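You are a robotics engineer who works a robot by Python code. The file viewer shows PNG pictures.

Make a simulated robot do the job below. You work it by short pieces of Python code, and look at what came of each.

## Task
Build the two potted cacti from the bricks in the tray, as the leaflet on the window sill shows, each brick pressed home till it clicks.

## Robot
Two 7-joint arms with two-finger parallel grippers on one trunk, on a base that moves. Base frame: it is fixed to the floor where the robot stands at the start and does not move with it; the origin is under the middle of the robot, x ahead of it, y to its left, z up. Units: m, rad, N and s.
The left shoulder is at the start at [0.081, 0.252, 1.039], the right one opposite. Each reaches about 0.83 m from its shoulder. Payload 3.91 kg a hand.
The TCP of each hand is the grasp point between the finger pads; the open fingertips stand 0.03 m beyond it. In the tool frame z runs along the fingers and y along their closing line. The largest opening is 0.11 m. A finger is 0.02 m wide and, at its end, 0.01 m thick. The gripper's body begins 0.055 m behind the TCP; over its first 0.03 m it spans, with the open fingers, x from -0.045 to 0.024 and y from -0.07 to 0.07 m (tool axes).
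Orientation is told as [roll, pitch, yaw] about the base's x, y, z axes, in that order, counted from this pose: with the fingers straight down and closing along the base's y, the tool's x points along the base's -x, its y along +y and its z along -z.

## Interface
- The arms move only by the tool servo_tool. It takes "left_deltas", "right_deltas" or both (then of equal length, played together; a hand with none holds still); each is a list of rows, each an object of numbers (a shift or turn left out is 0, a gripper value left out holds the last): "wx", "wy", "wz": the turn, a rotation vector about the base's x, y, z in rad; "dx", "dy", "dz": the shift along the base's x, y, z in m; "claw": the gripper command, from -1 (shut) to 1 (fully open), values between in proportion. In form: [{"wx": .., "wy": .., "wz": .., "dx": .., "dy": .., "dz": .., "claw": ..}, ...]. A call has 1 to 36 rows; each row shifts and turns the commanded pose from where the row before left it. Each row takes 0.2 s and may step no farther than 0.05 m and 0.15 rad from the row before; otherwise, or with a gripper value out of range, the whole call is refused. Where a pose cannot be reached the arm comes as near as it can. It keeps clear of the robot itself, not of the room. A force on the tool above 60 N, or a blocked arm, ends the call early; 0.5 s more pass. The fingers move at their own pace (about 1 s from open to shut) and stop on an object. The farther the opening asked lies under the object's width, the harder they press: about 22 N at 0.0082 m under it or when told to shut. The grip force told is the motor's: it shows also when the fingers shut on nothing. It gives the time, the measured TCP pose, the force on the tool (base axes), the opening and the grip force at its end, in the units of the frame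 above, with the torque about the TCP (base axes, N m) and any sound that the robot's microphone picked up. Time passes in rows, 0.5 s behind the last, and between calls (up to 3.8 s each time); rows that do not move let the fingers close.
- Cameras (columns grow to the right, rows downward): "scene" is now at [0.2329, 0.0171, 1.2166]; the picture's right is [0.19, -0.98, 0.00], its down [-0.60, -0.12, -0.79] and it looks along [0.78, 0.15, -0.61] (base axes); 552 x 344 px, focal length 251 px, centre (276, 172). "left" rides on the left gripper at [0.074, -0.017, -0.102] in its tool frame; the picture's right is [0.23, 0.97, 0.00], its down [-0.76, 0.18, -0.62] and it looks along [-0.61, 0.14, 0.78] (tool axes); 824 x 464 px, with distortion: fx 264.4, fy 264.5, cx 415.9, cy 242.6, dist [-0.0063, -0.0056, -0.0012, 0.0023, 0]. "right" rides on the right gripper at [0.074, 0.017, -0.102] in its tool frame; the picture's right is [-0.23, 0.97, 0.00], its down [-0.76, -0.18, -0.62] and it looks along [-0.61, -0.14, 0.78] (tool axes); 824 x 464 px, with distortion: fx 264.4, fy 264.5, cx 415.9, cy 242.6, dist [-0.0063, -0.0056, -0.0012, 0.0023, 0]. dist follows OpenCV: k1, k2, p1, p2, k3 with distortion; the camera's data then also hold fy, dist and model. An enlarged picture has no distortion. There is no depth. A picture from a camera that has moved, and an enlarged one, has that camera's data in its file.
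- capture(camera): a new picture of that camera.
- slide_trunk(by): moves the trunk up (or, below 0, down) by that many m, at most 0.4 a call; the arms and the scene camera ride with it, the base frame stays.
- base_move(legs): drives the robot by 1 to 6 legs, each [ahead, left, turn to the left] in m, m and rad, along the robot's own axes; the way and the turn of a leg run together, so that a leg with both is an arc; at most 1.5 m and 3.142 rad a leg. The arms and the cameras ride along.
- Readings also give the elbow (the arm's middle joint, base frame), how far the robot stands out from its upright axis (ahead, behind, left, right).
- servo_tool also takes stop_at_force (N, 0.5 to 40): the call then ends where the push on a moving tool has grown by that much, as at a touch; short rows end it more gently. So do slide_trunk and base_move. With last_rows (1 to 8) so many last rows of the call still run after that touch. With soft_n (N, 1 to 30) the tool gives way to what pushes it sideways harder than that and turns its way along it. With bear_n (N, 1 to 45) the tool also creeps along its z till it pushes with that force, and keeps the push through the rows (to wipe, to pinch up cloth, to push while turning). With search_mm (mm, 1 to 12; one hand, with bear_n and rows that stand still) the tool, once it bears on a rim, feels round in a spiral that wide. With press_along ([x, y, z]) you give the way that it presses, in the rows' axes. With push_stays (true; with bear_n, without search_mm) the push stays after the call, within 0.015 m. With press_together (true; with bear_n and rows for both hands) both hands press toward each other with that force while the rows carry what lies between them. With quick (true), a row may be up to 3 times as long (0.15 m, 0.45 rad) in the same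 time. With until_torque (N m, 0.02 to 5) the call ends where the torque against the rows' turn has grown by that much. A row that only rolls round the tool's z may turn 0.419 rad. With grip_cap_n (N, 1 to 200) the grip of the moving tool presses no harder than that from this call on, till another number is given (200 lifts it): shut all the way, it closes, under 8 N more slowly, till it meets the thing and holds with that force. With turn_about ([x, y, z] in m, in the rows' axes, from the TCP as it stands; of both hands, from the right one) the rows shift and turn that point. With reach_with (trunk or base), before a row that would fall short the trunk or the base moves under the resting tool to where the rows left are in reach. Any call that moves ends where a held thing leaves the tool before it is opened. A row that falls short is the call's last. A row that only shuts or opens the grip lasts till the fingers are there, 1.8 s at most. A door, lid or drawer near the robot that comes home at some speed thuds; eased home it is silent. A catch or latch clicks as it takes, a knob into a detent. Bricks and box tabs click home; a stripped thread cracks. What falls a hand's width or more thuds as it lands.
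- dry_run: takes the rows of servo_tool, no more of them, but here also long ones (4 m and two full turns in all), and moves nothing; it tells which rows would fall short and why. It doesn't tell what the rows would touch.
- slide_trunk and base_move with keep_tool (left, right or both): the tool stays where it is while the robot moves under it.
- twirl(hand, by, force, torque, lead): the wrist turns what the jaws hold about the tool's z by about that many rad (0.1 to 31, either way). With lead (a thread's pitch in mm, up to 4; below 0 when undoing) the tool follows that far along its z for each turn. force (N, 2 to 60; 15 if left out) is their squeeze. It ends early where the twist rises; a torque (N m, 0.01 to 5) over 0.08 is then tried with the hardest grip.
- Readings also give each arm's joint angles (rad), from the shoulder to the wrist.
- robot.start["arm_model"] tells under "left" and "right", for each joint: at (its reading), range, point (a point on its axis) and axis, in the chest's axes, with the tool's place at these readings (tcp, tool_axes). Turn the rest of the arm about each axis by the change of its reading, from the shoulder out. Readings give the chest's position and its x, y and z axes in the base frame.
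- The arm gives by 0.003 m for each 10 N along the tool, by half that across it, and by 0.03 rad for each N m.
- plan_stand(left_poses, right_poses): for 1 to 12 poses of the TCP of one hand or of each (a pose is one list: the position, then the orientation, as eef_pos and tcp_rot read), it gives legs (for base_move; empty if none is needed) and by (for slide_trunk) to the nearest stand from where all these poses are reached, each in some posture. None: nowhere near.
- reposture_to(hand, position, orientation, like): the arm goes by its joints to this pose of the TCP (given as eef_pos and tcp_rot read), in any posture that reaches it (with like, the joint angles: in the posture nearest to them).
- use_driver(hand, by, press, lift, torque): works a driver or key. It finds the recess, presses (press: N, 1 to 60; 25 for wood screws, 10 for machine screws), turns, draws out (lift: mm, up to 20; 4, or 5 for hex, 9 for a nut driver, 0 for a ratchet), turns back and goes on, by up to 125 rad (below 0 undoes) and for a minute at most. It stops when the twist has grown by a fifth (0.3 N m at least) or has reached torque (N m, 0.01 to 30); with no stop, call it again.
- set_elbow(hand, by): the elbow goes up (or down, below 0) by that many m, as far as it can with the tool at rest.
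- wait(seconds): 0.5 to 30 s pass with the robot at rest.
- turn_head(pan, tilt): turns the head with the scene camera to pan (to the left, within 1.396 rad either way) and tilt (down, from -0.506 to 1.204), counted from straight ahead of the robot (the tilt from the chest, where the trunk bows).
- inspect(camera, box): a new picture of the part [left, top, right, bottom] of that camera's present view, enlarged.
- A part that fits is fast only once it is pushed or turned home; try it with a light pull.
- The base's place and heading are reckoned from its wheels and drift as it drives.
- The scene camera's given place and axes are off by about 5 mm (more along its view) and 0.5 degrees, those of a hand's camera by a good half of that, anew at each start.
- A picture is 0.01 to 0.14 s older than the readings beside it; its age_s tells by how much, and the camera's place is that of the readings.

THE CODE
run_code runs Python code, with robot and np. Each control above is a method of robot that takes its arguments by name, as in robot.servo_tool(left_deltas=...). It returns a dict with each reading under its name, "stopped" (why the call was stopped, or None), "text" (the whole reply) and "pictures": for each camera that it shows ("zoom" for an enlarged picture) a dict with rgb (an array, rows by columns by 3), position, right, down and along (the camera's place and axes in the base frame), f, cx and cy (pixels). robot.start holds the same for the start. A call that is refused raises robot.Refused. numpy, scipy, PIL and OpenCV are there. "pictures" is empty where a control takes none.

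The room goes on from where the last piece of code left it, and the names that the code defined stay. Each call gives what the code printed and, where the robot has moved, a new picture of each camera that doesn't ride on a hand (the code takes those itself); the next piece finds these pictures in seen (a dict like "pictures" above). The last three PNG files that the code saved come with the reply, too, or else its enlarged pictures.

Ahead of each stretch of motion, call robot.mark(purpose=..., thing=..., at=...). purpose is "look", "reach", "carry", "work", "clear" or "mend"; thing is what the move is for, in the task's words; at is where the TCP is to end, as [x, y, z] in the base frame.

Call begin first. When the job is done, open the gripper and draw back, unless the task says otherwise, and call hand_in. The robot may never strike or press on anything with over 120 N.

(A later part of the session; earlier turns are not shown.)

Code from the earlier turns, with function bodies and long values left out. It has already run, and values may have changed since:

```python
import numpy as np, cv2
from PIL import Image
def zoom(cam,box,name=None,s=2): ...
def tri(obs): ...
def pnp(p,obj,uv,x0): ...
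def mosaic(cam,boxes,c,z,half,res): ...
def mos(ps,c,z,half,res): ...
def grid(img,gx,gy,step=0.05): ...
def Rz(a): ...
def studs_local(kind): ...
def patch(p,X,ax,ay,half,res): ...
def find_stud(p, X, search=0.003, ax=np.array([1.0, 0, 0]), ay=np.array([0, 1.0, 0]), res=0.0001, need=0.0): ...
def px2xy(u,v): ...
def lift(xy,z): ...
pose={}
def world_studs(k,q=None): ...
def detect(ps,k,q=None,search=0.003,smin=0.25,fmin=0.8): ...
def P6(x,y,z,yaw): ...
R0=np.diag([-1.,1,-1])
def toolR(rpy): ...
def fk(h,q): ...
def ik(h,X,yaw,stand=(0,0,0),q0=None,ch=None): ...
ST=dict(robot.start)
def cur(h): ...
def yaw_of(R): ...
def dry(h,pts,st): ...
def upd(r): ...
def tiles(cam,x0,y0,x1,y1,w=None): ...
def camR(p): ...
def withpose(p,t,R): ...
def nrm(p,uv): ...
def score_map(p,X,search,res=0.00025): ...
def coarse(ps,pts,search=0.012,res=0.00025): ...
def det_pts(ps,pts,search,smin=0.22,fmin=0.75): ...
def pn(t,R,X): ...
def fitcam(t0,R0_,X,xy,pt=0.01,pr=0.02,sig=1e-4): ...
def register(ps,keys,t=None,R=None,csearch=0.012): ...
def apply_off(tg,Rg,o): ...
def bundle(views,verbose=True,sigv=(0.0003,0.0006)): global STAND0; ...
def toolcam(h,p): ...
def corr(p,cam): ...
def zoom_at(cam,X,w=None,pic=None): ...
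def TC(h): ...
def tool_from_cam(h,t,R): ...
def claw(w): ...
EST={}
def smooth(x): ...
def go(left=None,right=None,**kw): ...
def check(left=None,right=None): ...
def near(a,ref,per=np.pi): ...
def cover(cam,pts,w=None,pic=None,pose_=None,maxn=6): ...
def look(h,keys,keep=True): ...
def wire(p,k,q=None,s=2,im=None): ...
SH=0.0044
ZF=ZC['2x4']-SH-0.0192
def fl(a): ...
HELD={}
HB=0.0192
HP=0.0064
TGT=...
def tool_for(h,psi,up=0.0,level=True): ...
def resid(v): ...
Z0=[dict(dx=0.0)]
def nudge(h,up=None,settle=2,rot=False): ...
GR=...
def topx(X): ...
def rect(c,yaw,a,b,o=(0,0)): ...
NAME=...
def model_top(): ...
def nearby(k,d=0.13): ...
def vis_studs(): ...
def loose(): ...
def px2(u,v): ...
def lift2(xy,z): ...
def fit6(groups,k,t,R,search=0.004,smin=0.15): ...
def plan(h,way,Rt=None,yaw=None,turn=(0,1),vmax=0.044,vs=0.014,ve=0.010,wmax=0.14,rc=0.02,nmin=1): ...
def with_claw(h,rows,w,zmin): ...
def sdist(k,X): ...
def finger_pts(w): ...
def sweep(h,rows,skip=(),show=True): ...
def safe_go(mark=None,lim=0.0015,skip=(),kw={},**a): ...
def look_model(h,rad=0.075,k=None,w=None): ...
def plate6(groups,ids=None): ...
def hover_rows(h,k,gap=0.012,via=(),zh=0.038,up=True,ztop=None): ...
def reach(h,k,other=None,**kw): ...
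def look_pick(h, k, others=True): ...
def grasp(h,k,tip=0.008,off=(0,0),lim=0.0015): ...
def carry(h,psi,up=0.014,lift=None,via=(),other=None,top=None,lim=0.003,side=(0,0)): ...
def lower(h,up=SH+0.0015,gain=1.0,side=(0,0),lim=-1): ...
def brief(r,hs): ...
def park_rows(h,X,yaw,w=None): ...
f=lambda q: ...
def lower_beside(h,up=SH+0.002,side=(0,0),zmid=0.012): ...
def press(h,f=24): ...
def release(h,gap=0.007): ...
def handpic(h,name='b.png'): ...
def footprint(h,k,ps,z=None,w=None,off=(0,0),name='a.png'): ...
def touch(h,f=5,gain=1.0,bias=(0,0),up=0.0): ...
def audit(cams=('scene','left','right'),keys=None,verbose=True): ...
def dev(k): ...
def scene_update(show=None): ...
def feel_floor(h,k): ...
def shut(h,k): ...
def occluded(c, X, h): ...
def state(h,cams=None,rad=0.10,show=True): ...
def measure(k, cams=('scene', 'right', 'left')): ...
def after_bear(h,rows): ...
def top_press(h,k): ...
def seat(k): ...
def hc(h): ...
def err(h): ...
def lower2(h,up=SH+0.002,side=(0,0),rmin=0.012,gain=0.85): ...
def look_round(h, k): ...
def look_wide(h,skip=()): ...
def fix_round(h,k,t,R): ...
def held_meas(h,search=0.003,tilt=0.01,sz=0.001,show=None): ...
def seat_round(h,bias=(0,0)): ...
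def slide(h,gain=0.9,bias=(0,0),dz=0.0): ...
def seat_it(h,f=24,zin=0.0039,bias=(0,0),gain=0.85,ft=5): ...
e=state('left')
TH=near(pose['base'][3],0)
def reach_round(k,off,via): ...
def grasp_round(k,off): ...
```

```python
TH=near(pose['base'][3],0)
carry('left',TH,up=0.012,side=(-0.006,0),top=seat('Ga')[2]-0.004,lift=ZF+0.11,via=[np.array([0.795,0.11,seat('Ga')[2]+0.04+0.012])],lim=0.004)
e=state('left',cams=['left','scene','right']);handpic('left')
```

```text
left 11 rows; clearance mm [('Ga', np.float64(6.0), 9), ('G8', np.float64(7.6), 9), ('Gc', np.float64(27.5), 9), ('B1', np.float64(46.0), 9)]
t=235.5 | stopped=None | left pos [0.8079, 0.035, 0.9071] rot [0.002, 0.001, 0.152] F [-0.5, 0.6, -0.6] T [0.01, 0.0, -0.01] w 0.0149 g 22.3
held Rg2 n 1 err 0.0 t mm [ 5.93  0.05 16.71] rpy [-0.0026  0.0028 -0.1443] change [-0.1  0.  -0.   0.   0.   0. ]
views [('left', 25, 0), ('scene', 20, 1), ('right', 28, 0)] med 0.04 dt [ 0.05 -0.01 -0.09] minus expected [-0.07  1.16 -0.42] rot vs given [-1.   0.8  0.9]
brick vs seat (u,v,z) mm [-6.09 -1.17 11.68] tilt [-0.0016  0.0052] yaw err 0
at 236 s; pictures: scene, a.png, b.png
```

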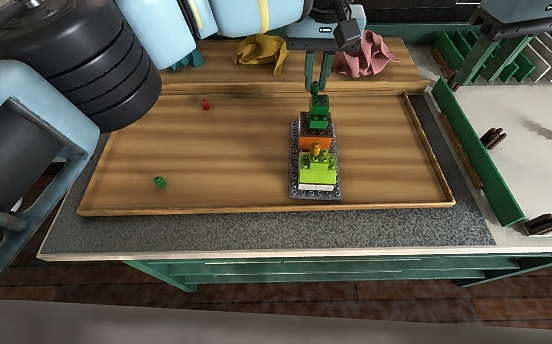

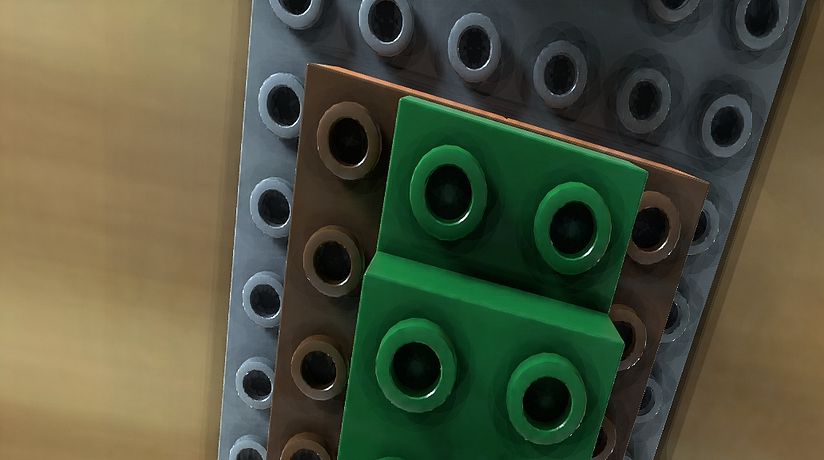

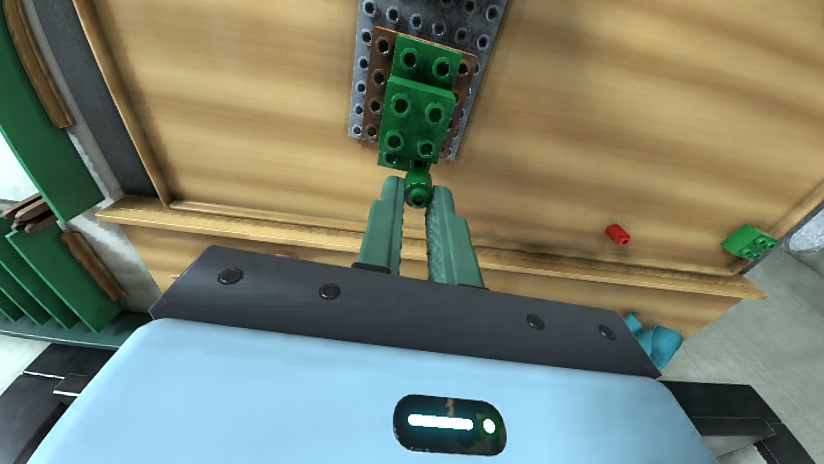

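```python
def soft_down(h,d=(0,0),f=4):
    k=HELD[h]['k'];robot.mark(purpose='work',thing=NAME[k],at=fl(tool_for(h,yaw_of(EST[h][1]))[0]))
    r=go(**{h:[dict(dx=float(d[0]),dy=float(d[1]),dz=-0.0008)]+[dict(dz=-0.0013)]*11},stop_at_force=f);e=state(h);return 'click' in r['text'],e
def seat_round(h,e,bias=(0,0)):
    for i in range(2):
        if i:
            for j in range(2):
                if np.linalg.norm(e[:2]-bias)>0.0004: e=slide(h,bias=bias,gain=0.85)
        d=-(Rz(pose['base'][3])@np.r_[e[:2]-bias,0])[:2]*0.85
        ck,e=soft_down(h,d)
        if ck: print('CLICK');return True
        if e[2]<0.0035: print('ENTERED, NO CLICK');return False
    print('NOT ENTERED');return False
lower2('left',up=SH+0.0015,side=(-0.0004,0));e=state('left')
ok=seat_round('left',e,bias=(-0.0002,0)) if np.abs(e[:2]).max()<0.0025 else None
Image.fromarray(zoom_at('right',seat('Rg2')[:3]-[0,0,0.02],w=200)['rgb']).save('c.png')
```

```text
t=236.5 | stopped=None | left pos [0.8027, 0.0324, 0.9021] rot [0.002, 0.001, 0.15] F [-0.3, 0.6, -0.6] T [0.0, 0.01, 0.01] w 0.0149 g 22.2
held Rg2 n 1 err 0.0 t mm [ 5.99  0.04 16.62] rpy [-0.0026  0.0028 -0.1443] change [ 0. -0.  0.  0.  0.  0.]
views [('left', 25, 0), ('scene', 20, 1)] med 0.033 dt [-0.1   0.02  0.19] minus expected [ 0.34 -0.27  0.33] rot vs given [ 0.2  0.6 -0.1]
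brick vs seat (u,v,z) mm [-1.15  0.24  6.04] tilt [-0.0026  0.0056] yaw err 0
t=238.2 | stopped=stopped in row 6 (left hand): the force on the tool changed by as much as was asked; the commanded pose now li | left pos [0.8013, 0.0335, 0.8979] rot [0.002, 0.001, 0.152] F [-0.4, 0.4, -1.0] T [0.0, -0.03, -0.03] w 0.0149 g 21.5
held Rg2 n 1 err 0.0 t mm [ 5.89  0.06 16.81] rpy [-0.0026  0.0028 -0.1443] change [ 0. -0.  0.  0.  0.  0.]
views [('left', 25, 0), ('scene', 20, 1)] med 0.031 dt [ 0.08 -0.02 -0.16] minus expected [ 0.53 -0.62 -0.12] rot vs given [-0.9  0.2 -2.4]
brick vs seat (u,v,z) mm [-0.32 -0.02  1.53] tilt [-0.0024  0.006 ] yaw err 0
ENTERED, NO CLICK
at 238 s; pictures: scene, a.png, c.png
```

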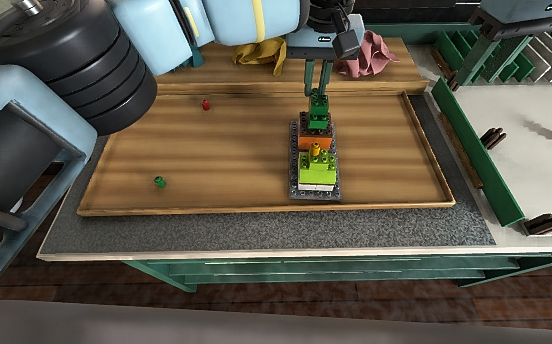

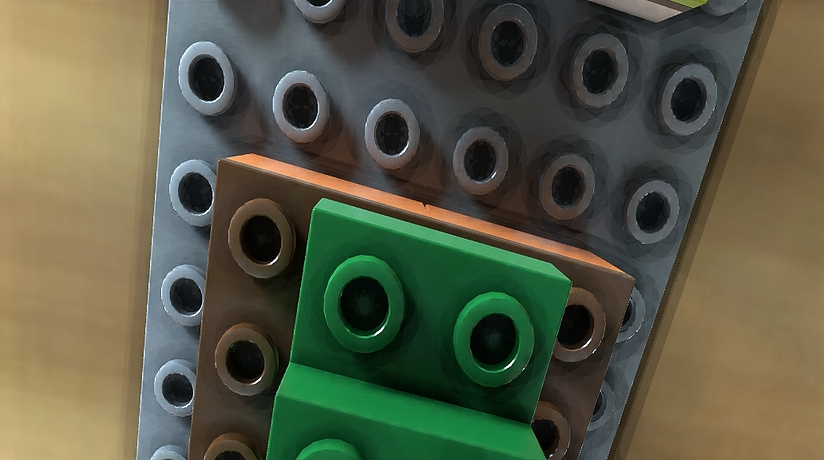

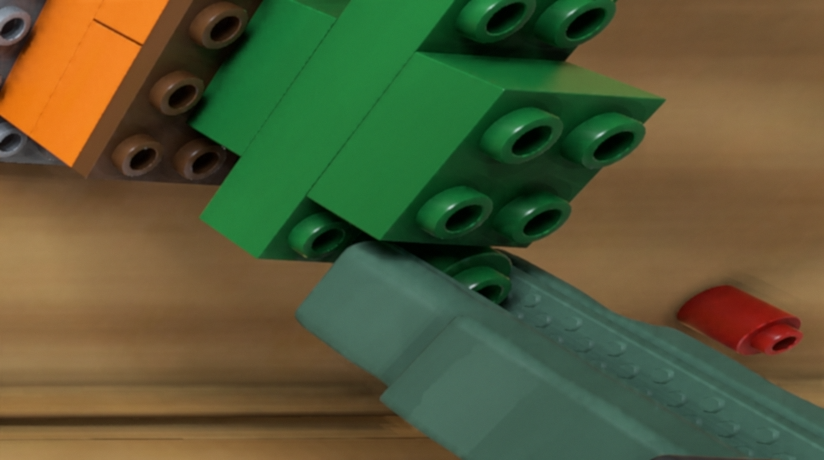

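```python
r=go(left=Z0*5,bear_n=7);e=state('left')
```

```text
t=239.3 | stopped=None | left pos [0.8023, 0.0321, 0.8958] rot [0.002, 0.001, 0.152] F [0.3, 0.5, 7.8] T [0.03, 0.07, -0.03] w 0.0149 g 21.9 | heard: click
held Rg2 n 1 err 0.0 t mm [ 5.97  0.04 16.66] rpy [-0.0026  0.0028 -0.1443] change [-0.  0. -0.  0.  0.  0.]
views [('left', 25, 0), ('scene', 20, 1)] med 0.037 dt [ 0.08 -0.02 -0.13] minus expected [-0.58  0.78  0.16] rot vs given [-1.5  0.7 -2.8]
brick vs seat (u,v,z) mm [-0.17 -0.01 -0.17] tilt [-0.003   0.0039] yaw err 0
at 239 s; pictures: scene, a.png
```

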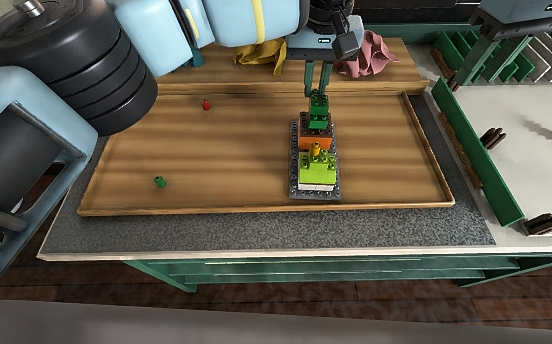

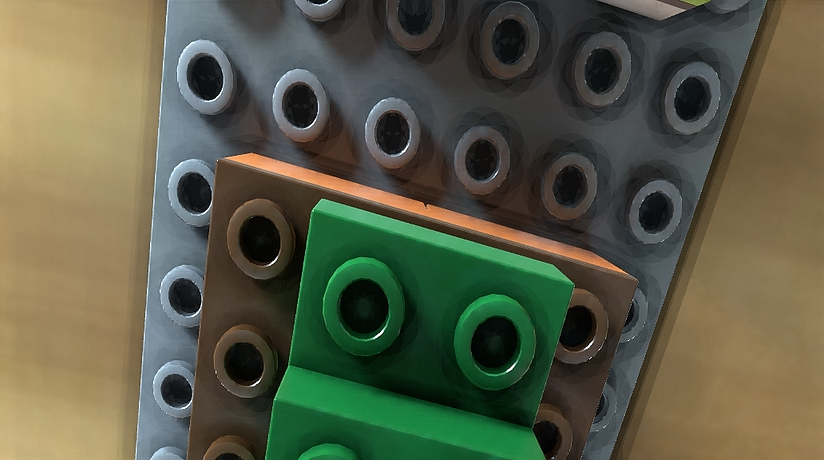

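```python
release('left');GR['Rg1']=(near(pose['base'][3],0),0.016)
reach_round('Rg1',0.0055,[np.array([0.72,0.16,model_top()+0.03+0.02])])
grasp_round('Rg1',0.0055)
```

```text
t=240.0 | stopped=None | left pos [0.8023, 0.0322, 0.8959] rot [0.002, 0.001, 0.152] F [0.5, -0.3, 0.1] T [0.0, 0.02, 0.01] w 0.0228 g 0.0
left 13 rows; clearance mm [('Rg2', np.float64(3.4), 0), ('Ga', np.float64(4.2), 0), ('G8', np.float64(9.9), 0), ('Rg1', np.float64(15.9), 11)]
t=242.8 | stopped=None | left pos [0.5987, 0.2938, 0.8358] rot [-0.003, -0.004, 0.142] F [0.1, -0.2, 0.5] T [0.01, -0.01, -0.03] w 0.0285 g 0.1
plate moved mm/mrad [-0.32  0.11  0.    1.78] dz 0.41 n 43 {'S1': (2, [-0.07, -0.02]), 'S2': (2, [-0.05, -0.03]), 'B1': (6, [0.06, -0.05]), 'Li': (3, [0.01, 0.0]), 'G8': (2, [-0.02, 0.01]), 'Ry': (1, [-0.03, 0.02]), 'Ga': (4, [-0.12, 0.03]), 'Rg2': (1, [0.06, -0.06])}
wide n 8 med 0.13 tool minus expected [0.9  2.67 1.9 ] minus reading [1.65 0.38 0.65]
Rg1 moved [-0.14 -0.06  0.  ] 0.88 1.0
left 4 rows; clearance mm [('Rg1', np.float64(6.3), 0)]
t=244.1 | stopped=None | left pos [0.5997, 0.2896, 0.8038] rot [0.0, 0.0, 0.151] F [-0.3, 0.7, -0.6] T [-0.03, -0.02, -0.02] w 0.0146 g 22.2
wide n 4 med 0.04 tool minus expected [ 1.61 -2.4  -2.99] minus reading [ 1.22 -0.55 -0.74]
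held Rg1 n 1 err 0.0 t mm [-4.26  0.06 13.04] rpy [ 7.000e-04  1.000e-04 -1.506e-01] change [ 0.   0.1 -0.   0.   0.   0. ]
at 244 s; pictures: scene, a.png, b.png
```

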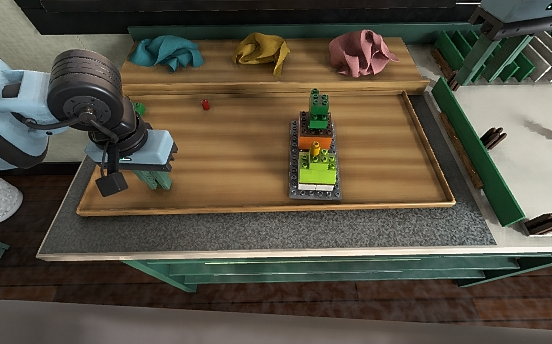

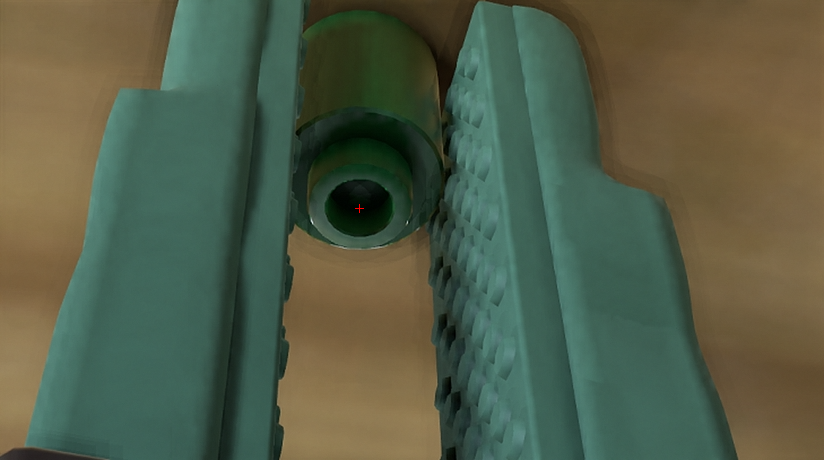

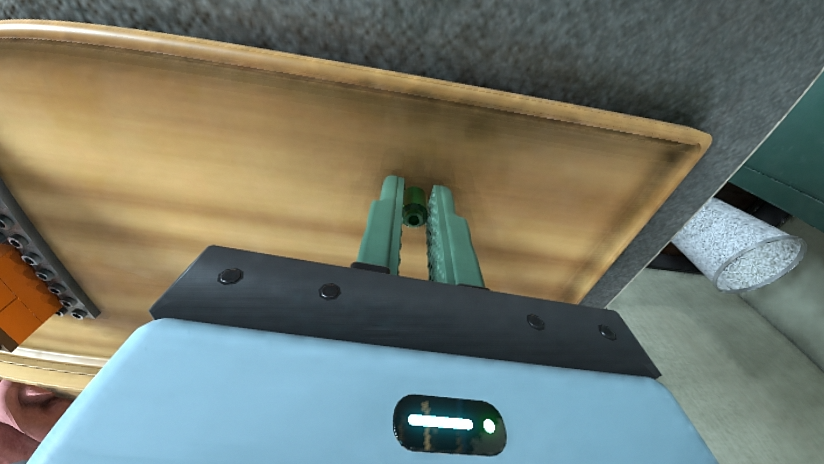

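```python
robot.mark(purpose='reach',thing=NAME['Rg1'],at=fl(EST['left'][0]+[-0.001,0,0.003]))
d=EST['left'][1]@np.array([0.0012,0,0])
go(left=[dict(claw=claw(0.021)),dict(dx=float(d[0]),dy=float(d[1]),dz=0.003)]+Z0+[dict(claw=-1.0)])
HELD.pop('left');t,R=look_wide('left');p,Rt=EST['left'];HELD['left']=dict(k='Rg1',t=Rt.T@(pose['Rg1'][:3]-p)*[1,0,1],R=Rt.T@np.eye(3))
held_meas('left',sz=0.0002,show='a.png')
```

```text
t=245.5 | stopped=None | left pos [0.5965, 0.2892, 0.8069] rot [0.0, 0.0, 0.151] F [0.1, 0.1, 0.7] T [-0.04, -0.01, 0.01] w 0.0147 g 21.8
wide n 4 med 0.16 tool minus expected [-2.26  1.91  2.03] minus reading [0.97 1.58 1.19]
held Rg1 n 1 err 0.0 t mm [-7.32  0.25 18.08] rpy [ 0.0003  0.0004 -0.1471] change [0.1 0.3 0.  0.  0.  0. ]
at 246 s; pictures: scene, a.png
```

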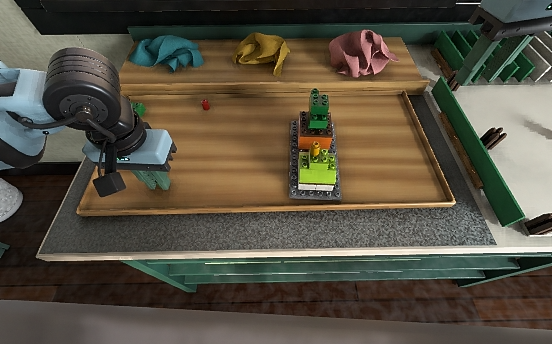

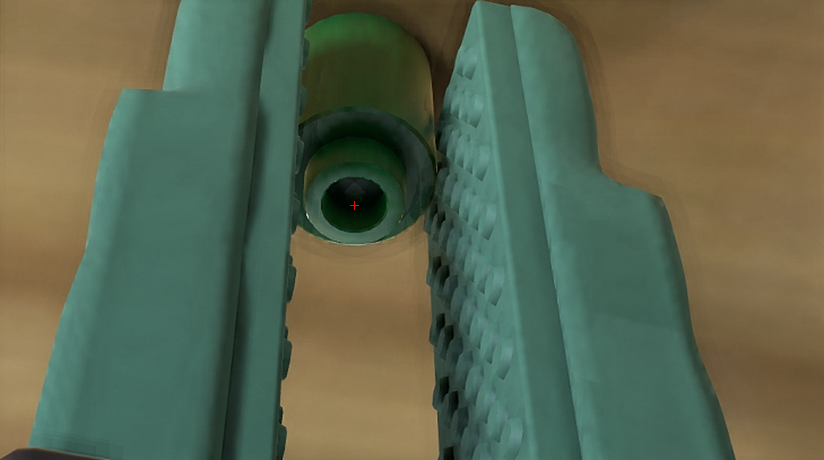

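```python
TH=near(pose['base'][3],0)
carry('left',TH,up=0.013,side=(0.007,0),top=seat('Ga')[2]-0.004,lift=ZF+0.11,via=[np.array([0.715,0.11,seat('Ga')[2]+0.04+0.012])],lim=0.004)
e=state('left',cams=['left','scene','right']);e=state('left',cams=['left','scene','right']);handpic('left')
Image.fromarray(zoom_at('scene',seat('Rg1')[:3],w=60)['rgb']).save('c.png')
```

```text
left 13 rows; clearance mm [('Ga', np.float64(7.1), 11), ('G8', np.float64(8.6), 11), ('Gc', np.float64(28.7), 11), ('Ry', np.float64(38.1), 11)]
t=248.3 | stopped=None | left pos [0.7323, 0.0214, 0.9076] rot [0.0, 0.0, 0.151] F [-0.7, 0.2, 0.2] T [-0.02, -0.04, 0.01] w 0.0147 g 21.5
held Rg1 n 1 err 0.0 t mm [-7.35  0.29 18.08] rpy [ 0.0003  0.0004 -0.1471] change [-0.  0. -0.  0.  0.  0.]
views [('left', 28, 0), ('scene', 28, 1), ('right', 36, 0)] med 0.046 dt [ 0.45 -0.11 -0.69] minus expected [-1.1  -1.67 -2.77] rot vs given [-0.5  0.5  0.4]
brick vs seat (u,v,z) mm [ 8.74  1.56 10.93] tilt [-0.0003 -0.0005] yaw err 0
held Rg1 n 1 err 0.0 t mm [-6.9   0.19 17.39] rpy [ 0.0003  0.0004 -0.1471] change [-0.  0. -0.  0.  0.  0.]
views [('left', 28, 0), ('scene', 28, 1), ('right', 36, 0)] med 0.045 dt [ 0.15 -0.04 -0.22] minus expected [-0.01  0.02 -0.03] rot vs given [-0.7  0.4  0.5]
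brick vs seat (u,v,z) mm [ 8.9   1.57 11.11] tilt [-0.0005 -0.0007] yaw err 0
at 248 s; pictures: scene, a.png, b.png, c.png
```

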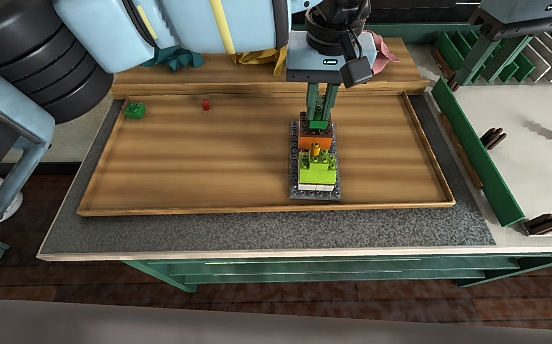

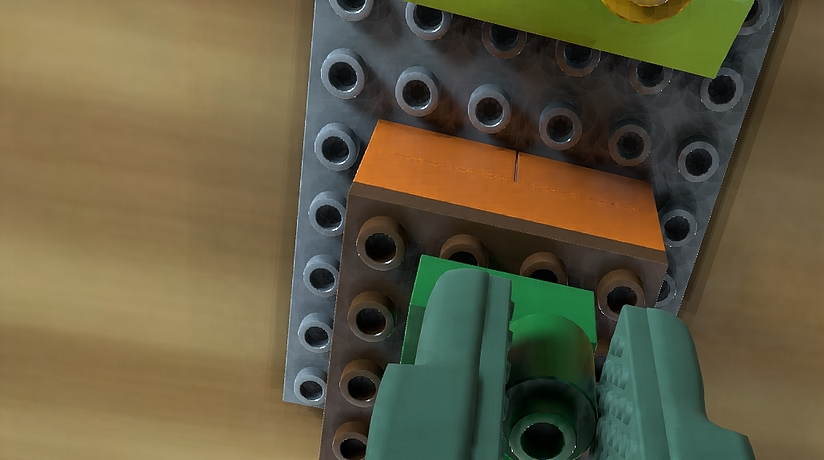

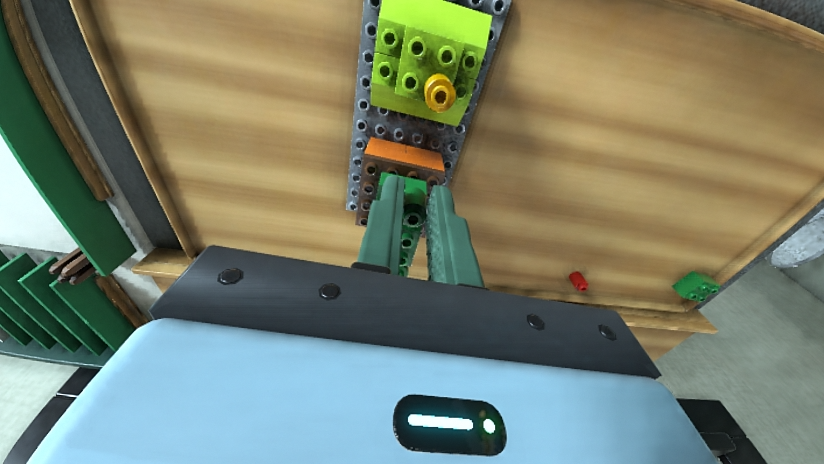

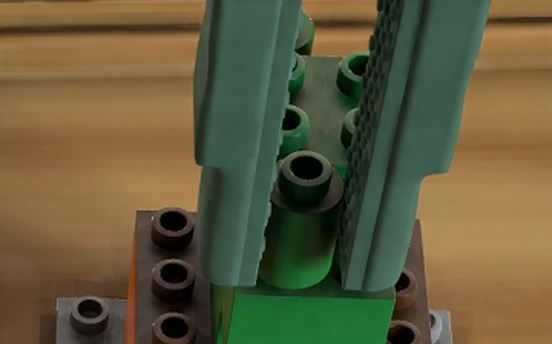

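```python
def seat_round(h,e,bias=(0,0)):
    for i in range(2):
        if i:
            for j in range(2):
                if np.linalg.norm(e[:2]-bias)>0.0004: e=slide(h,bias=bias,gain=0.85)
        d=-(Rz(pose['base'][3])@np.r_[e[:2]-bias,0])[:2]*0.85
        ck,e=soft_down(h,d)
        if ck: print('CLICK');return True
        if e[2]<0.0035:
            r=go(**{h:Z0*5},bear_n=7);state(h);ck='click' in r['text'];print('CLICK' if ck else 'NO CLICK');return ck
    print('NOT ENTERED');return False
lower2('left',up=SH+0.0015,side=(0.0004,0));e=state('left')
ok=seat_round('left',e,bias=(0,0)) if np.abs(e[:2]).max()<0.0025 else None
Image.fromarray(zoom_at('scene',seat('Rg1')[:3],w=60)['rgb']).save('c.png')
```

```text
t=249.4 | stopped=None | left pos [0.7398, 0.0228, 0.9048] rot [0.0, 0.0, 0.151] F [0.6, -0.5, 0.4] T [0.03, 0.01, 0.01] w 0.0147 g 22.2
held Rg1 n 1 err 0.0 t mm [-6.75  0.16 17.17] rpy [ 0.0003  0.0004 -0.1471] change [-0.  0. -0.  0.  0.  0.]
views [('left', 28, 0), ('scene', 25, 1)] med 0.035 dt [ 0.07 -0.02 -0.1 ] minus expected [ 0.34 -0.7   1.4 ] rot vs given [-0.6 -1.2 -0. ]
brick vs seat (u,v,z) mm [0.54 0.81 7.4 ] tilt [-0.0006 -0.0007] yaw err 0
t=250.8 | stopped=stopped in row 5 (left hand): the force on the tool changed by as much as was asked; the commanded pose now li | left pos [0.7418, 0.0228, 0.9009] rot [0.0, 0.0, 0.151] F [0.7, 0.2, -0.8] T [0.02, 0.0, -0.01] w 0.0147 g 22.3
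held Rg1 n 1 err 0.0 t mm [-6.68  0.15 17.07] rpy [ 0.0003  0.0004 -0.1471] change [ 0.  0. -0.  0.  0.  0.]
views [('left', 28, 0), ('scene', 24, 1)] med 0.034 dt [-0.02  0.    0.04] minus expected [0.05 0.54 0.11] rot vs given [-0.8 -1.2  0.3]
brick vs seat (u,v,z) mm [-0.65  0.65  4.3 ] tilt [-0.0007 -0.0008] yaw err 0
brick vs seat (u,v,z) mm [-0.65  0.65  4.3 ] tilt [-0.0007 -0.0008] yaw err 0
t=251.4 | stopped=None | left pos [0.7416, 0.0247, 0.901] rot [0.0, 0.0, 0.151] F [-0.3, -0.7, -0.3] T [0.01, -0.03, -0.03] w 0.0147 g 22.2
held Rg1 n 1 err 0.0 t mm [-6.71  0.15 17.11] rpy [ 0.0003  0.0004 -0.1471] change [-0.  0. -0.  0.  0.  0.]
views [('left', 29, 0), ('scene', 24, 1)] med 0.029 dt [ 0.09 -0.02 -0.13] minus expected [-0.56  1.38 -0.01] rot vs given [-1.1 -1.2 -2.5]
brick vs seat (u,v,z) mm [ 0.33 -1.32  4.42] tilt [-0.001  -0.0012] yaw err 0
brick vs seat (u,v,z) mm [ 0.33 -1.32  4.42] tilt [-0.001  -0.0012] yaw err 0
t=251.9 | stopped=None | left pos [0.7411, 0.0247, 0.9012] rot [0.0, 0.0, 0.151] F [1.3, -0.2, -0.8] T [0.0, -0.02, 0.0] w 0.0147 g 21.6
held Rg1 n 1 err 0.0 t mm [-6.62  0.14 16.98] rpy [ 0.0003  0.0004 -0.1471] change [-0.  0. -0.  0.  0.  0.]
views [('left', 29, 0), ('scene', 24, 1)] med 0.038 dt [ 0.1  -0.03 -0.16] minus expected [-0.03  0.39  0.3 ] rot vs given [-0.3 -1.1  1. ]
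brick vs seat (u,v,z) mm [ 0.13 -0.57  4.87] tilt [-0.0007 -0.0007] yaw err 0
t=253.8 | stopped=stopped in row 7 (left hand): the force on the tool changed by as much as was asked; the commanded pose now li | left pos [0.7429, 0.0238, 0.8963] rot [0.0, 0.0, 0.151] F [-0.2, 0.3, 1.7] T [-0.05, -0.01, -0.01] w 0.0147 g 22.4 | heard: click
held Rg1 n 1 err 0.0 t mm [-6.52  0.12 16.82] rpy [ 0.0003  0.0004 -0.1471] change [-0.  0. -0.  0.  0.  0.]
views [('left', 29, 0), ('scene', 24, 1)] med 0.036 dt [-0.08  0.02  0.14] minus expected [-1.52  0.29  0.51] rot vs given [-0.1 -1.3  1.6]
brick vs seat (u,v,z) mm [-0.2  -0.15  0.25] tilt [-0.0011 -0.0009] yaw err 0
CLICK
at 254 s; pictures: scene, a.png, c.png
```

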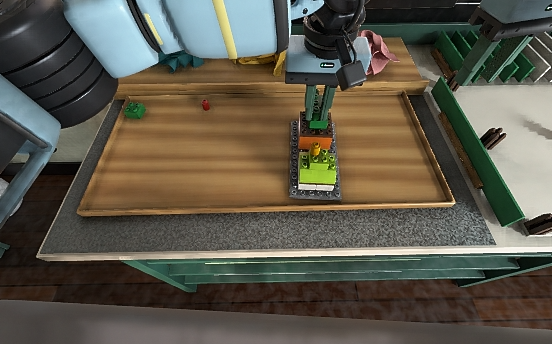

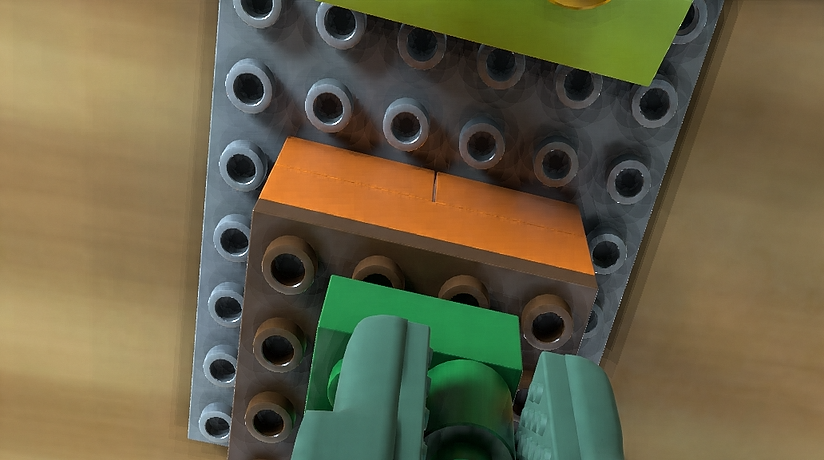

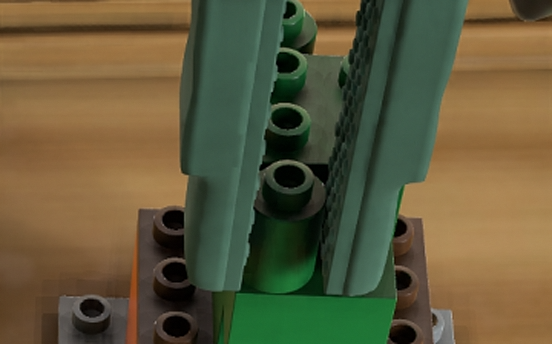

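```python
release('left')
reach('left','Gb',gap=0.012,via=[np.array([0.755,0.20,model_top()+0.03+0.02])]);scene_update()
ps=look_pick('left','Gb');handpic('left')
E_=dict(EST);
for k in('Rg1','Rg2'): measure(k,cams=('scene','right'))
EST.update(E_)
zoom('scene',[280,80,360,160],'c.png',2)
```

```text
t=254.3 | stopped=None | left pos [0.7429, 0.0238, 0.8963] rot [0.0, 0.0, 0.151] F [0.1, 0.2, -0.7] T [0.01, 0.03, -0.01] w 0.0224 g 0.1
left 16 rows; clearance mm [('Rg1', np.float64(3.3), 0), ('Ga', np.float64(4.3), 0), ('G8', np.float64(10.8), 0), ('Gb', np.float64(15.7), 14)]
t=257.7 | stopped=None | left pos [0.771, 0.4327, 0.8349] rot [0.006, 0.002, 1.621] F [0.3, 0.8, 0.0] T [0.01, -0.01, 0.0] w 0.0439 g 0.0
plate moved mm/mrad [ 0.29 -0.37  0.   -2.3 ] dz 0.45 n 43 {'S1': (2, [-0.07, -0.02]), 'S2': (2, [-0.03, -0.04]), 'B1': (6, [0.08, -0.02]), 'Li': (3, [0.0, -0.01]), 'G8': (1, [-0.07, 0.07]), 'Ry': (1, [0.02, 0.01]), 'Ga': (4, [-0.05, -0.01]), 'Rg2': (1, [0.01, 0.01]), 'Rg1': (1, [-0.25, -0.02])}
n 4 4 med 0.03 piece moved [-0.   0.   0.   0.5] res 0.04 tool minus expected [ 1.79 -2.51  1.4 ] minus reading [ 2.67 -0.63  1.05]
scene 33 0.06; right 36 0.15; Rg1 vs seat mm [-0.12 -0.02  0.16] turn mrad (u,v,z) [0. 0. 0.] 2 0.029
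scene 21 0.04; right 30 0.15; Rg2 vs seat mm [-0.13 -0.02 -0.13] turn mrad (u,v,z) [0. 0. 0.] 2 0.02
at 258 s; pictures: scene, b.png, c.png
```

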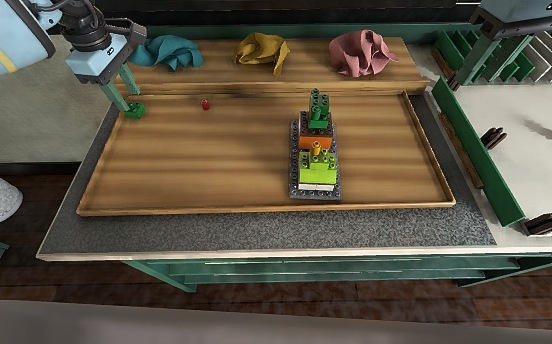

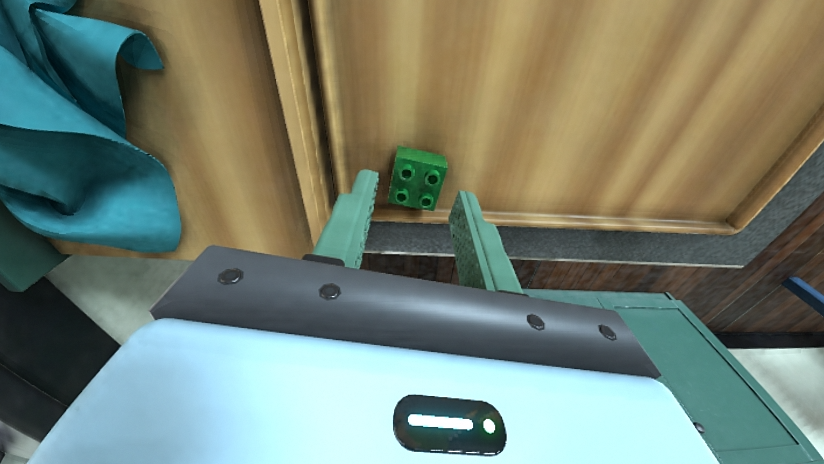

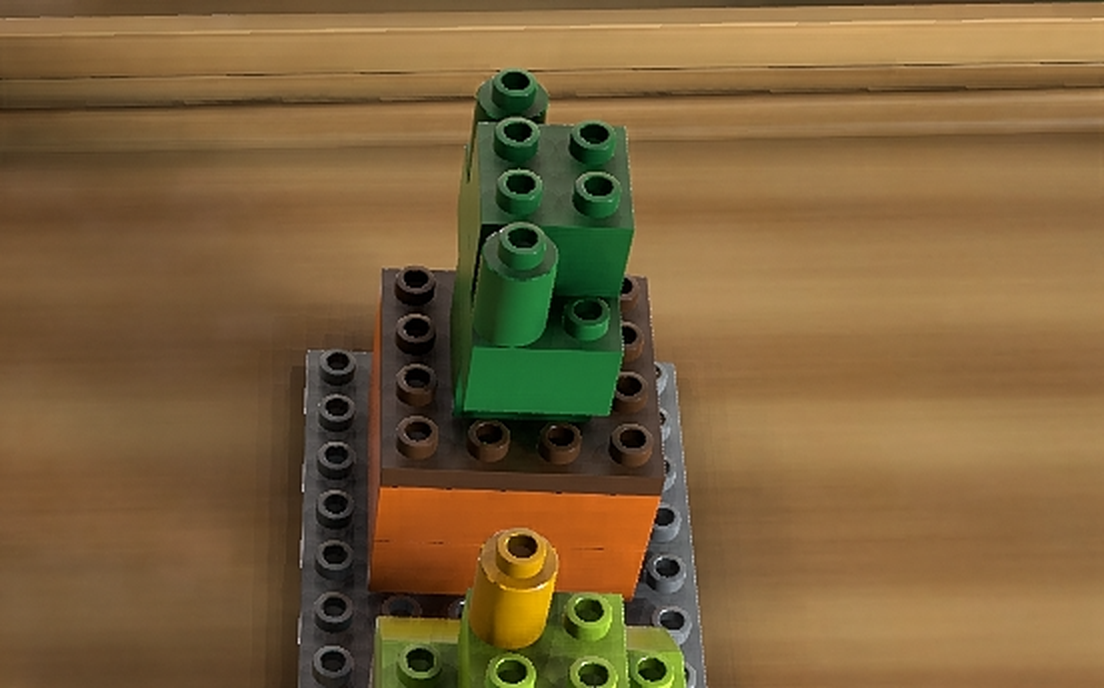

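```python
grasp('left','Gb',tip=0.009);held_meas('left')
TH=near(pose['base'][3],0)
carry('left',TH,up=0.014,top=seat('Ga')[2],lift=ZF+0.12,via=[np.array([0.765,0.14,seat('Ga')[2]+0.04+0.022])],lim=0.004)
e=state('left',cams=['left','scene','right']);handpic('left')
```

```text
left 4 rows; clearance mm [('Gb', np.float64(5.9), 0), ('Rr', np.float64(137.5), 0)]
t=258.9 | stopped=None | left pos [0.7701, 0.4357, 0.806] rot [-0.003, 0.0, 1.631] F [-0.5, -0.9, -0.2] T [0.0, -0.01, 0.02] w 0.0307 g 22.0
held Gb n 4 err 0.07 t mm [ 0.53  0.21 15.85] rpy [-2.3000e-03 -3.0000e-04  1.5639e+00] change [ 0.5  0.2  0.3 -0.3 -2.3  6.9]
left 17 rows; clearance mm [('Ga', np.float64(9.6), 15), ('Rg2', np.float64(9.6), 15), ('Rg1', np.float64(9.6), 15), ('G8', np.float64(28.8), 15)]
t=262.5 | stopped=None | left pos [0.7726, 0.0216, 0.9285] rot [-0.001, 0.007, 0.164] F [-0.1, 0.5, 0.4] T [-0.02, 0.01, -0.01] w 0.0307 g 22.1
held Gb n 4 err 0.1 t mm [ 0.39  0.06 15.77] rpy [-3.5000e-03 -9.0000e-04  1.5673e+00] change [-0.1 -0.1 -0.1 -0.9 -3.5  3.5]
views [('left', 23, 0), ('scene', 22, 4), ('right', 31, 2)] med 0.039 dt [-0.03 -0.    0.04] minus expected [-1.13  1.23 -0.38] rot vs given [-0.5  1.   0.5]
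brick vs seat (u,v,z) mm [ 1.09 -1.15 14.07] tilt [0.0035 0.0002] yaw err 0.0141
at 263 s; pictures: scene, a.png, b.png
```

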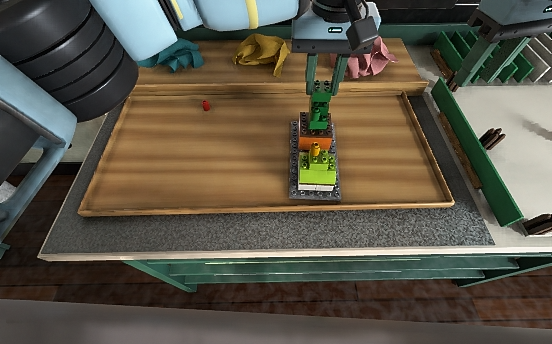

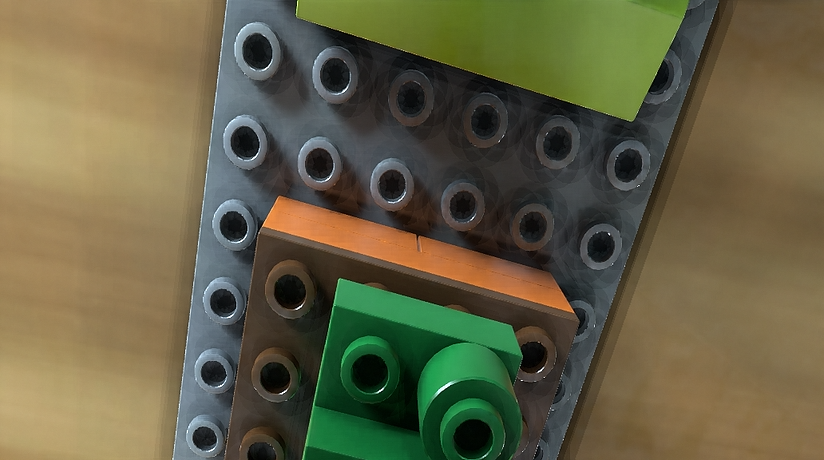

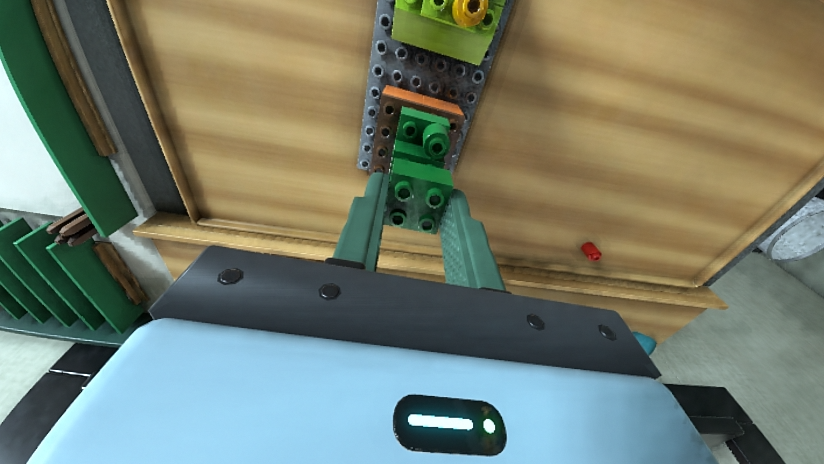

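```python
lower2('left');e=state('left')
ok=seat_it('left',f=16,ft=4) if np.abs(e[:2]).max()<0.0025 else None
```

```text
t=263.5 | stopped=None | left pos [0.7733, 0.0205, 0.9194] rot [-0.004, 0.005, 0.151] F [1.2, 0.2, 0.5] T [0.01, -0.01, -0.03] w 0.0307 g 22.1
held Gb n 4 err 0.09 t mm [ 0.39  0.06 15.79] rpy [-3.6000e-03 -9.0000e-04  1.5677e+00] change [ 0.   0.  -0.  -0.9 -3.6  3.1]
views [('left', 22, 0), ('scene', 22, 4)] med 0.032 dt [-0.   -0.01  0.01] minus expected [-0.72  0.37 -0.89] rot vs given [1.4 0.4 0.7]
brick vs seat (u,v,z) mm [ 0.79 -0.63  5.52] tilt [0.0026 0.0017] yaw err 0.0005
brick vs seat (u,v,z) mm [ 0.79 -0.63  5.52] tilt [0.0026 0.0017] yaw err 0.0005
t=264.9 | stopped=stopped in row 5 (left hand): the force on the tool changed by as much as was asked; the commanded pose now li | left pos [0.7735, 0.0212, 0.9171] rot [-0.004, 0.005, 0.151] F [-0.7, 0.4, 0.0] T [0.02, -0.04, 0.05] w 0.0307 g 22.1
held Gb n 4 err 0.09 t mm [ 0.39  0.06 15.77] rpy [-3.7000e-03 -1.0000e-03  1.5678e+00] change [ 0.   0.  -0.  -1.  -3.7  3. ]
views [('left', 22, 0), ('scene', 22, 4)] med 0.029 dt [ 0.   -0.   -0.01] minus expected [ 0.28 -0.83  0.38] rot vs given [-1.9 -0.1  0.9]
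brick vs seat (u,v,z) mm [-0.07  0.01  3.34] tilt [0.0024 0.0016] yaw err 0.0017
t=266.6 | stopped=stopped in row 5 (left hand): the force on the tool changed by as much as was asked; the commanded pose now li | left pos [0.775, 0.0207, 0.915] rot [-0.004, 0.004, 0.151] F [0.0, -0.5, 1.8] T [-0.03, -0.01, 0.02] w 0.0307 g 22.1 | heard: click
held Gb n 4 err 0.09 t mm [ 0.4   0.05 15.74] rpy [-3.6000e-03 -1.0000e-03  1.5681e+00] change [-0.  -0.  -0.  -1.  -3.6  2.7]
views [('left', 22, 0), ('scene', 22, 4)] med 0.029 dt [ 0.01 -0.   -0.01] minus expected [-1.25 -0.28 -0.49] rot vs given [-1.   2.6 -0.1]
brick vs seat (u,v,z) mm [-0.07 -0.01  0.4 ] tilt [0.0014 0.0026] yaw err 0.0025
CLICK
at 267 s; pictures: scene, a.png
```

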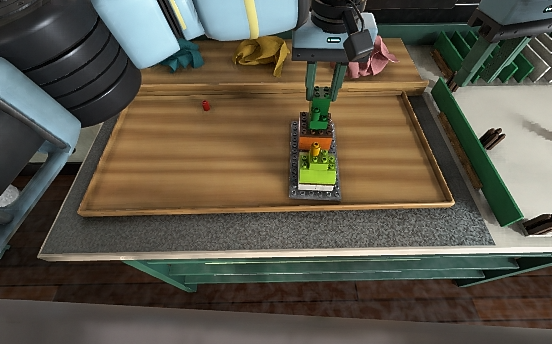

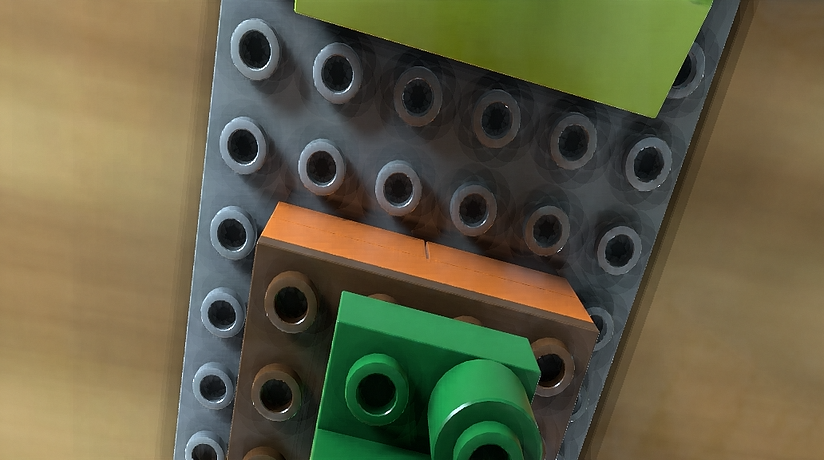

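```python
release('left')
print(pose['Rr'],seat('Rr'),seat('Gb'),model_top(),EST['left'][0],yaw_of(EST['left'][1]),ST['left_width'])
```

```text
t=267.2 | stopped=None | left pos [0.7728, 0.021, 0.9132] rot [-0.004, 0.002, 0.143] F [0.1, 0.1, -0.4] T [0.0, 0.0, -0.01] w 0.0387 g 0.1
[0.8204972  0.28009226 0.79001761 0.        ] [ 0.76387789  0.02695027  0.91801018 -2.99408981] [ 0.77296677  0.02021289  0.89881018 -2.99408981] 0.8988101777543818 [0.77374694 0.0204167  0.91451052] 0.15266528826301 0.0387
at 267 s; pictures: scene
```

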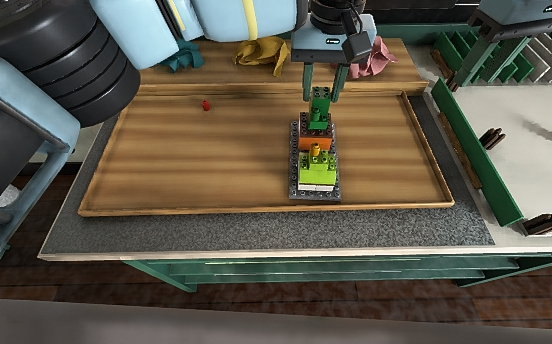

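```python
reach_round('Rr',0.0,[np.array([0.80,0.17,model_top()+0.05])])
handpic('left')
```

```text
left 12 rows; clearance mm [('Gb', np.float64(3.3), 0), ('Ga', np.float64(9.7), 0), ('Rg2', np.float64(13.3), 0), ('Rg1', np.float64(13.9), 0)]
t=269.9 | stopped=None | left pos [0.8198, 0.2822, 0.8328] rot [-0.004, 0.0, 0.143] F [-0.1, 0.5, -0.2] T [0.0, -0.03, -0.01] w 0.0286 g 0.1
plate moved mm/mrad [-0.46 -0.01  0.   -1.42] dz 0.53 n 43 {'S1': (2, [-0.07, -0.04]), 'S2': (2, [-0.02, -0.03]), 'B1': (6, [0.04, -0.01]), 'Li': (3, [0.02, 0.02]), 'G8': (1, [0.12, 0.09]), 'Ry': (1, [-0.01, -0.01]), 'Rg2': (1, [1.61, 0.72]), 'Rg1': (1, [0.07, -0.02]), 'Gb': (4, [-0.11, -0.03])}
wide n 1 med 0.01 tool minus expected [ 1.18  1.54 -2.13] minus reading [ 1.88 -0.56 -0.38]
Rr moved [-0.04 -0.03  0.  ] 0.8 1.0
at 270 s; pictures: scene, b.png
```

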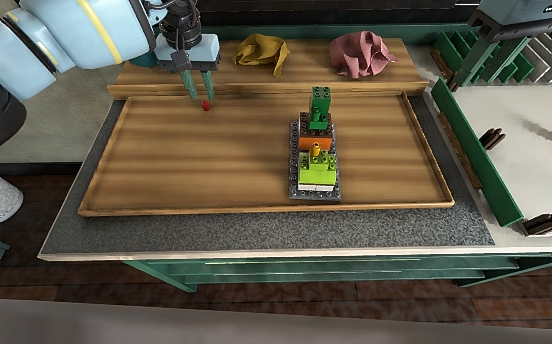

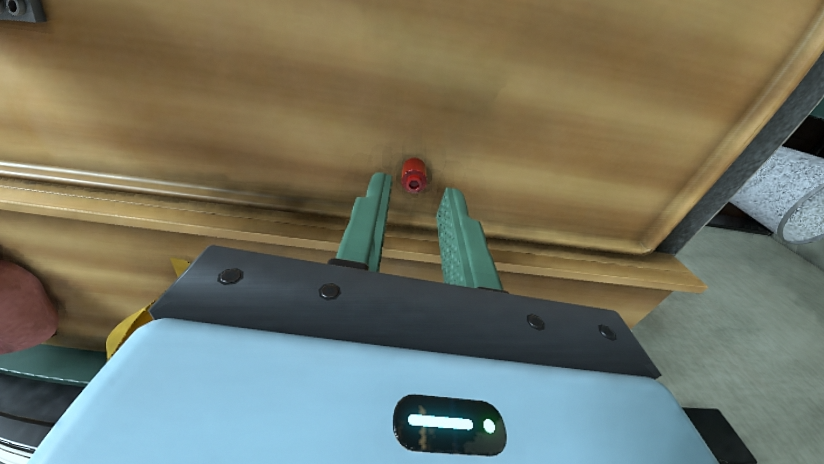

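```python
print(EST['left'][0],pose['Rr'])
grasp('left','Rr',tip=0.0095,off=(0,0))
print(HELD['left']['t'])
H=HELD['left'];H['R']=EST['left'][1].T@np.eye(3)
held_meas('left',sz=0.0004,show='a.png');handpic('left')
print(H['t'])
```

```text
[0.82168131 0.28163676 0.83241678] [0.82045906 0.28005902 0.79001761 0.        ]
left 4 rows; clearance mm [('Rr', np.float64(6.2), 0)]
t=271.3 | stopped=None | left pos [0.8175, 0.2791, 0.8061] rot [0.002, 0.0, 0.137] F [0.0, 0.4, -0.4] T [0.0, 0.0, -0.02] w 0.0148 g 22.0
[2.77266440e-18 0.00000000e+00 1.60317415e-02]
held Rr n 1 err 0.0 t mm [-1.7   0.11 16.03] rpy [ 0.      0.     -0.1464] change [-1.7  0.1 -0.   0.   0.   0. ]
[-0.00169715  0.00010847  0.01602794]
at 271 s; pictures: scene, a.png, b.png
```

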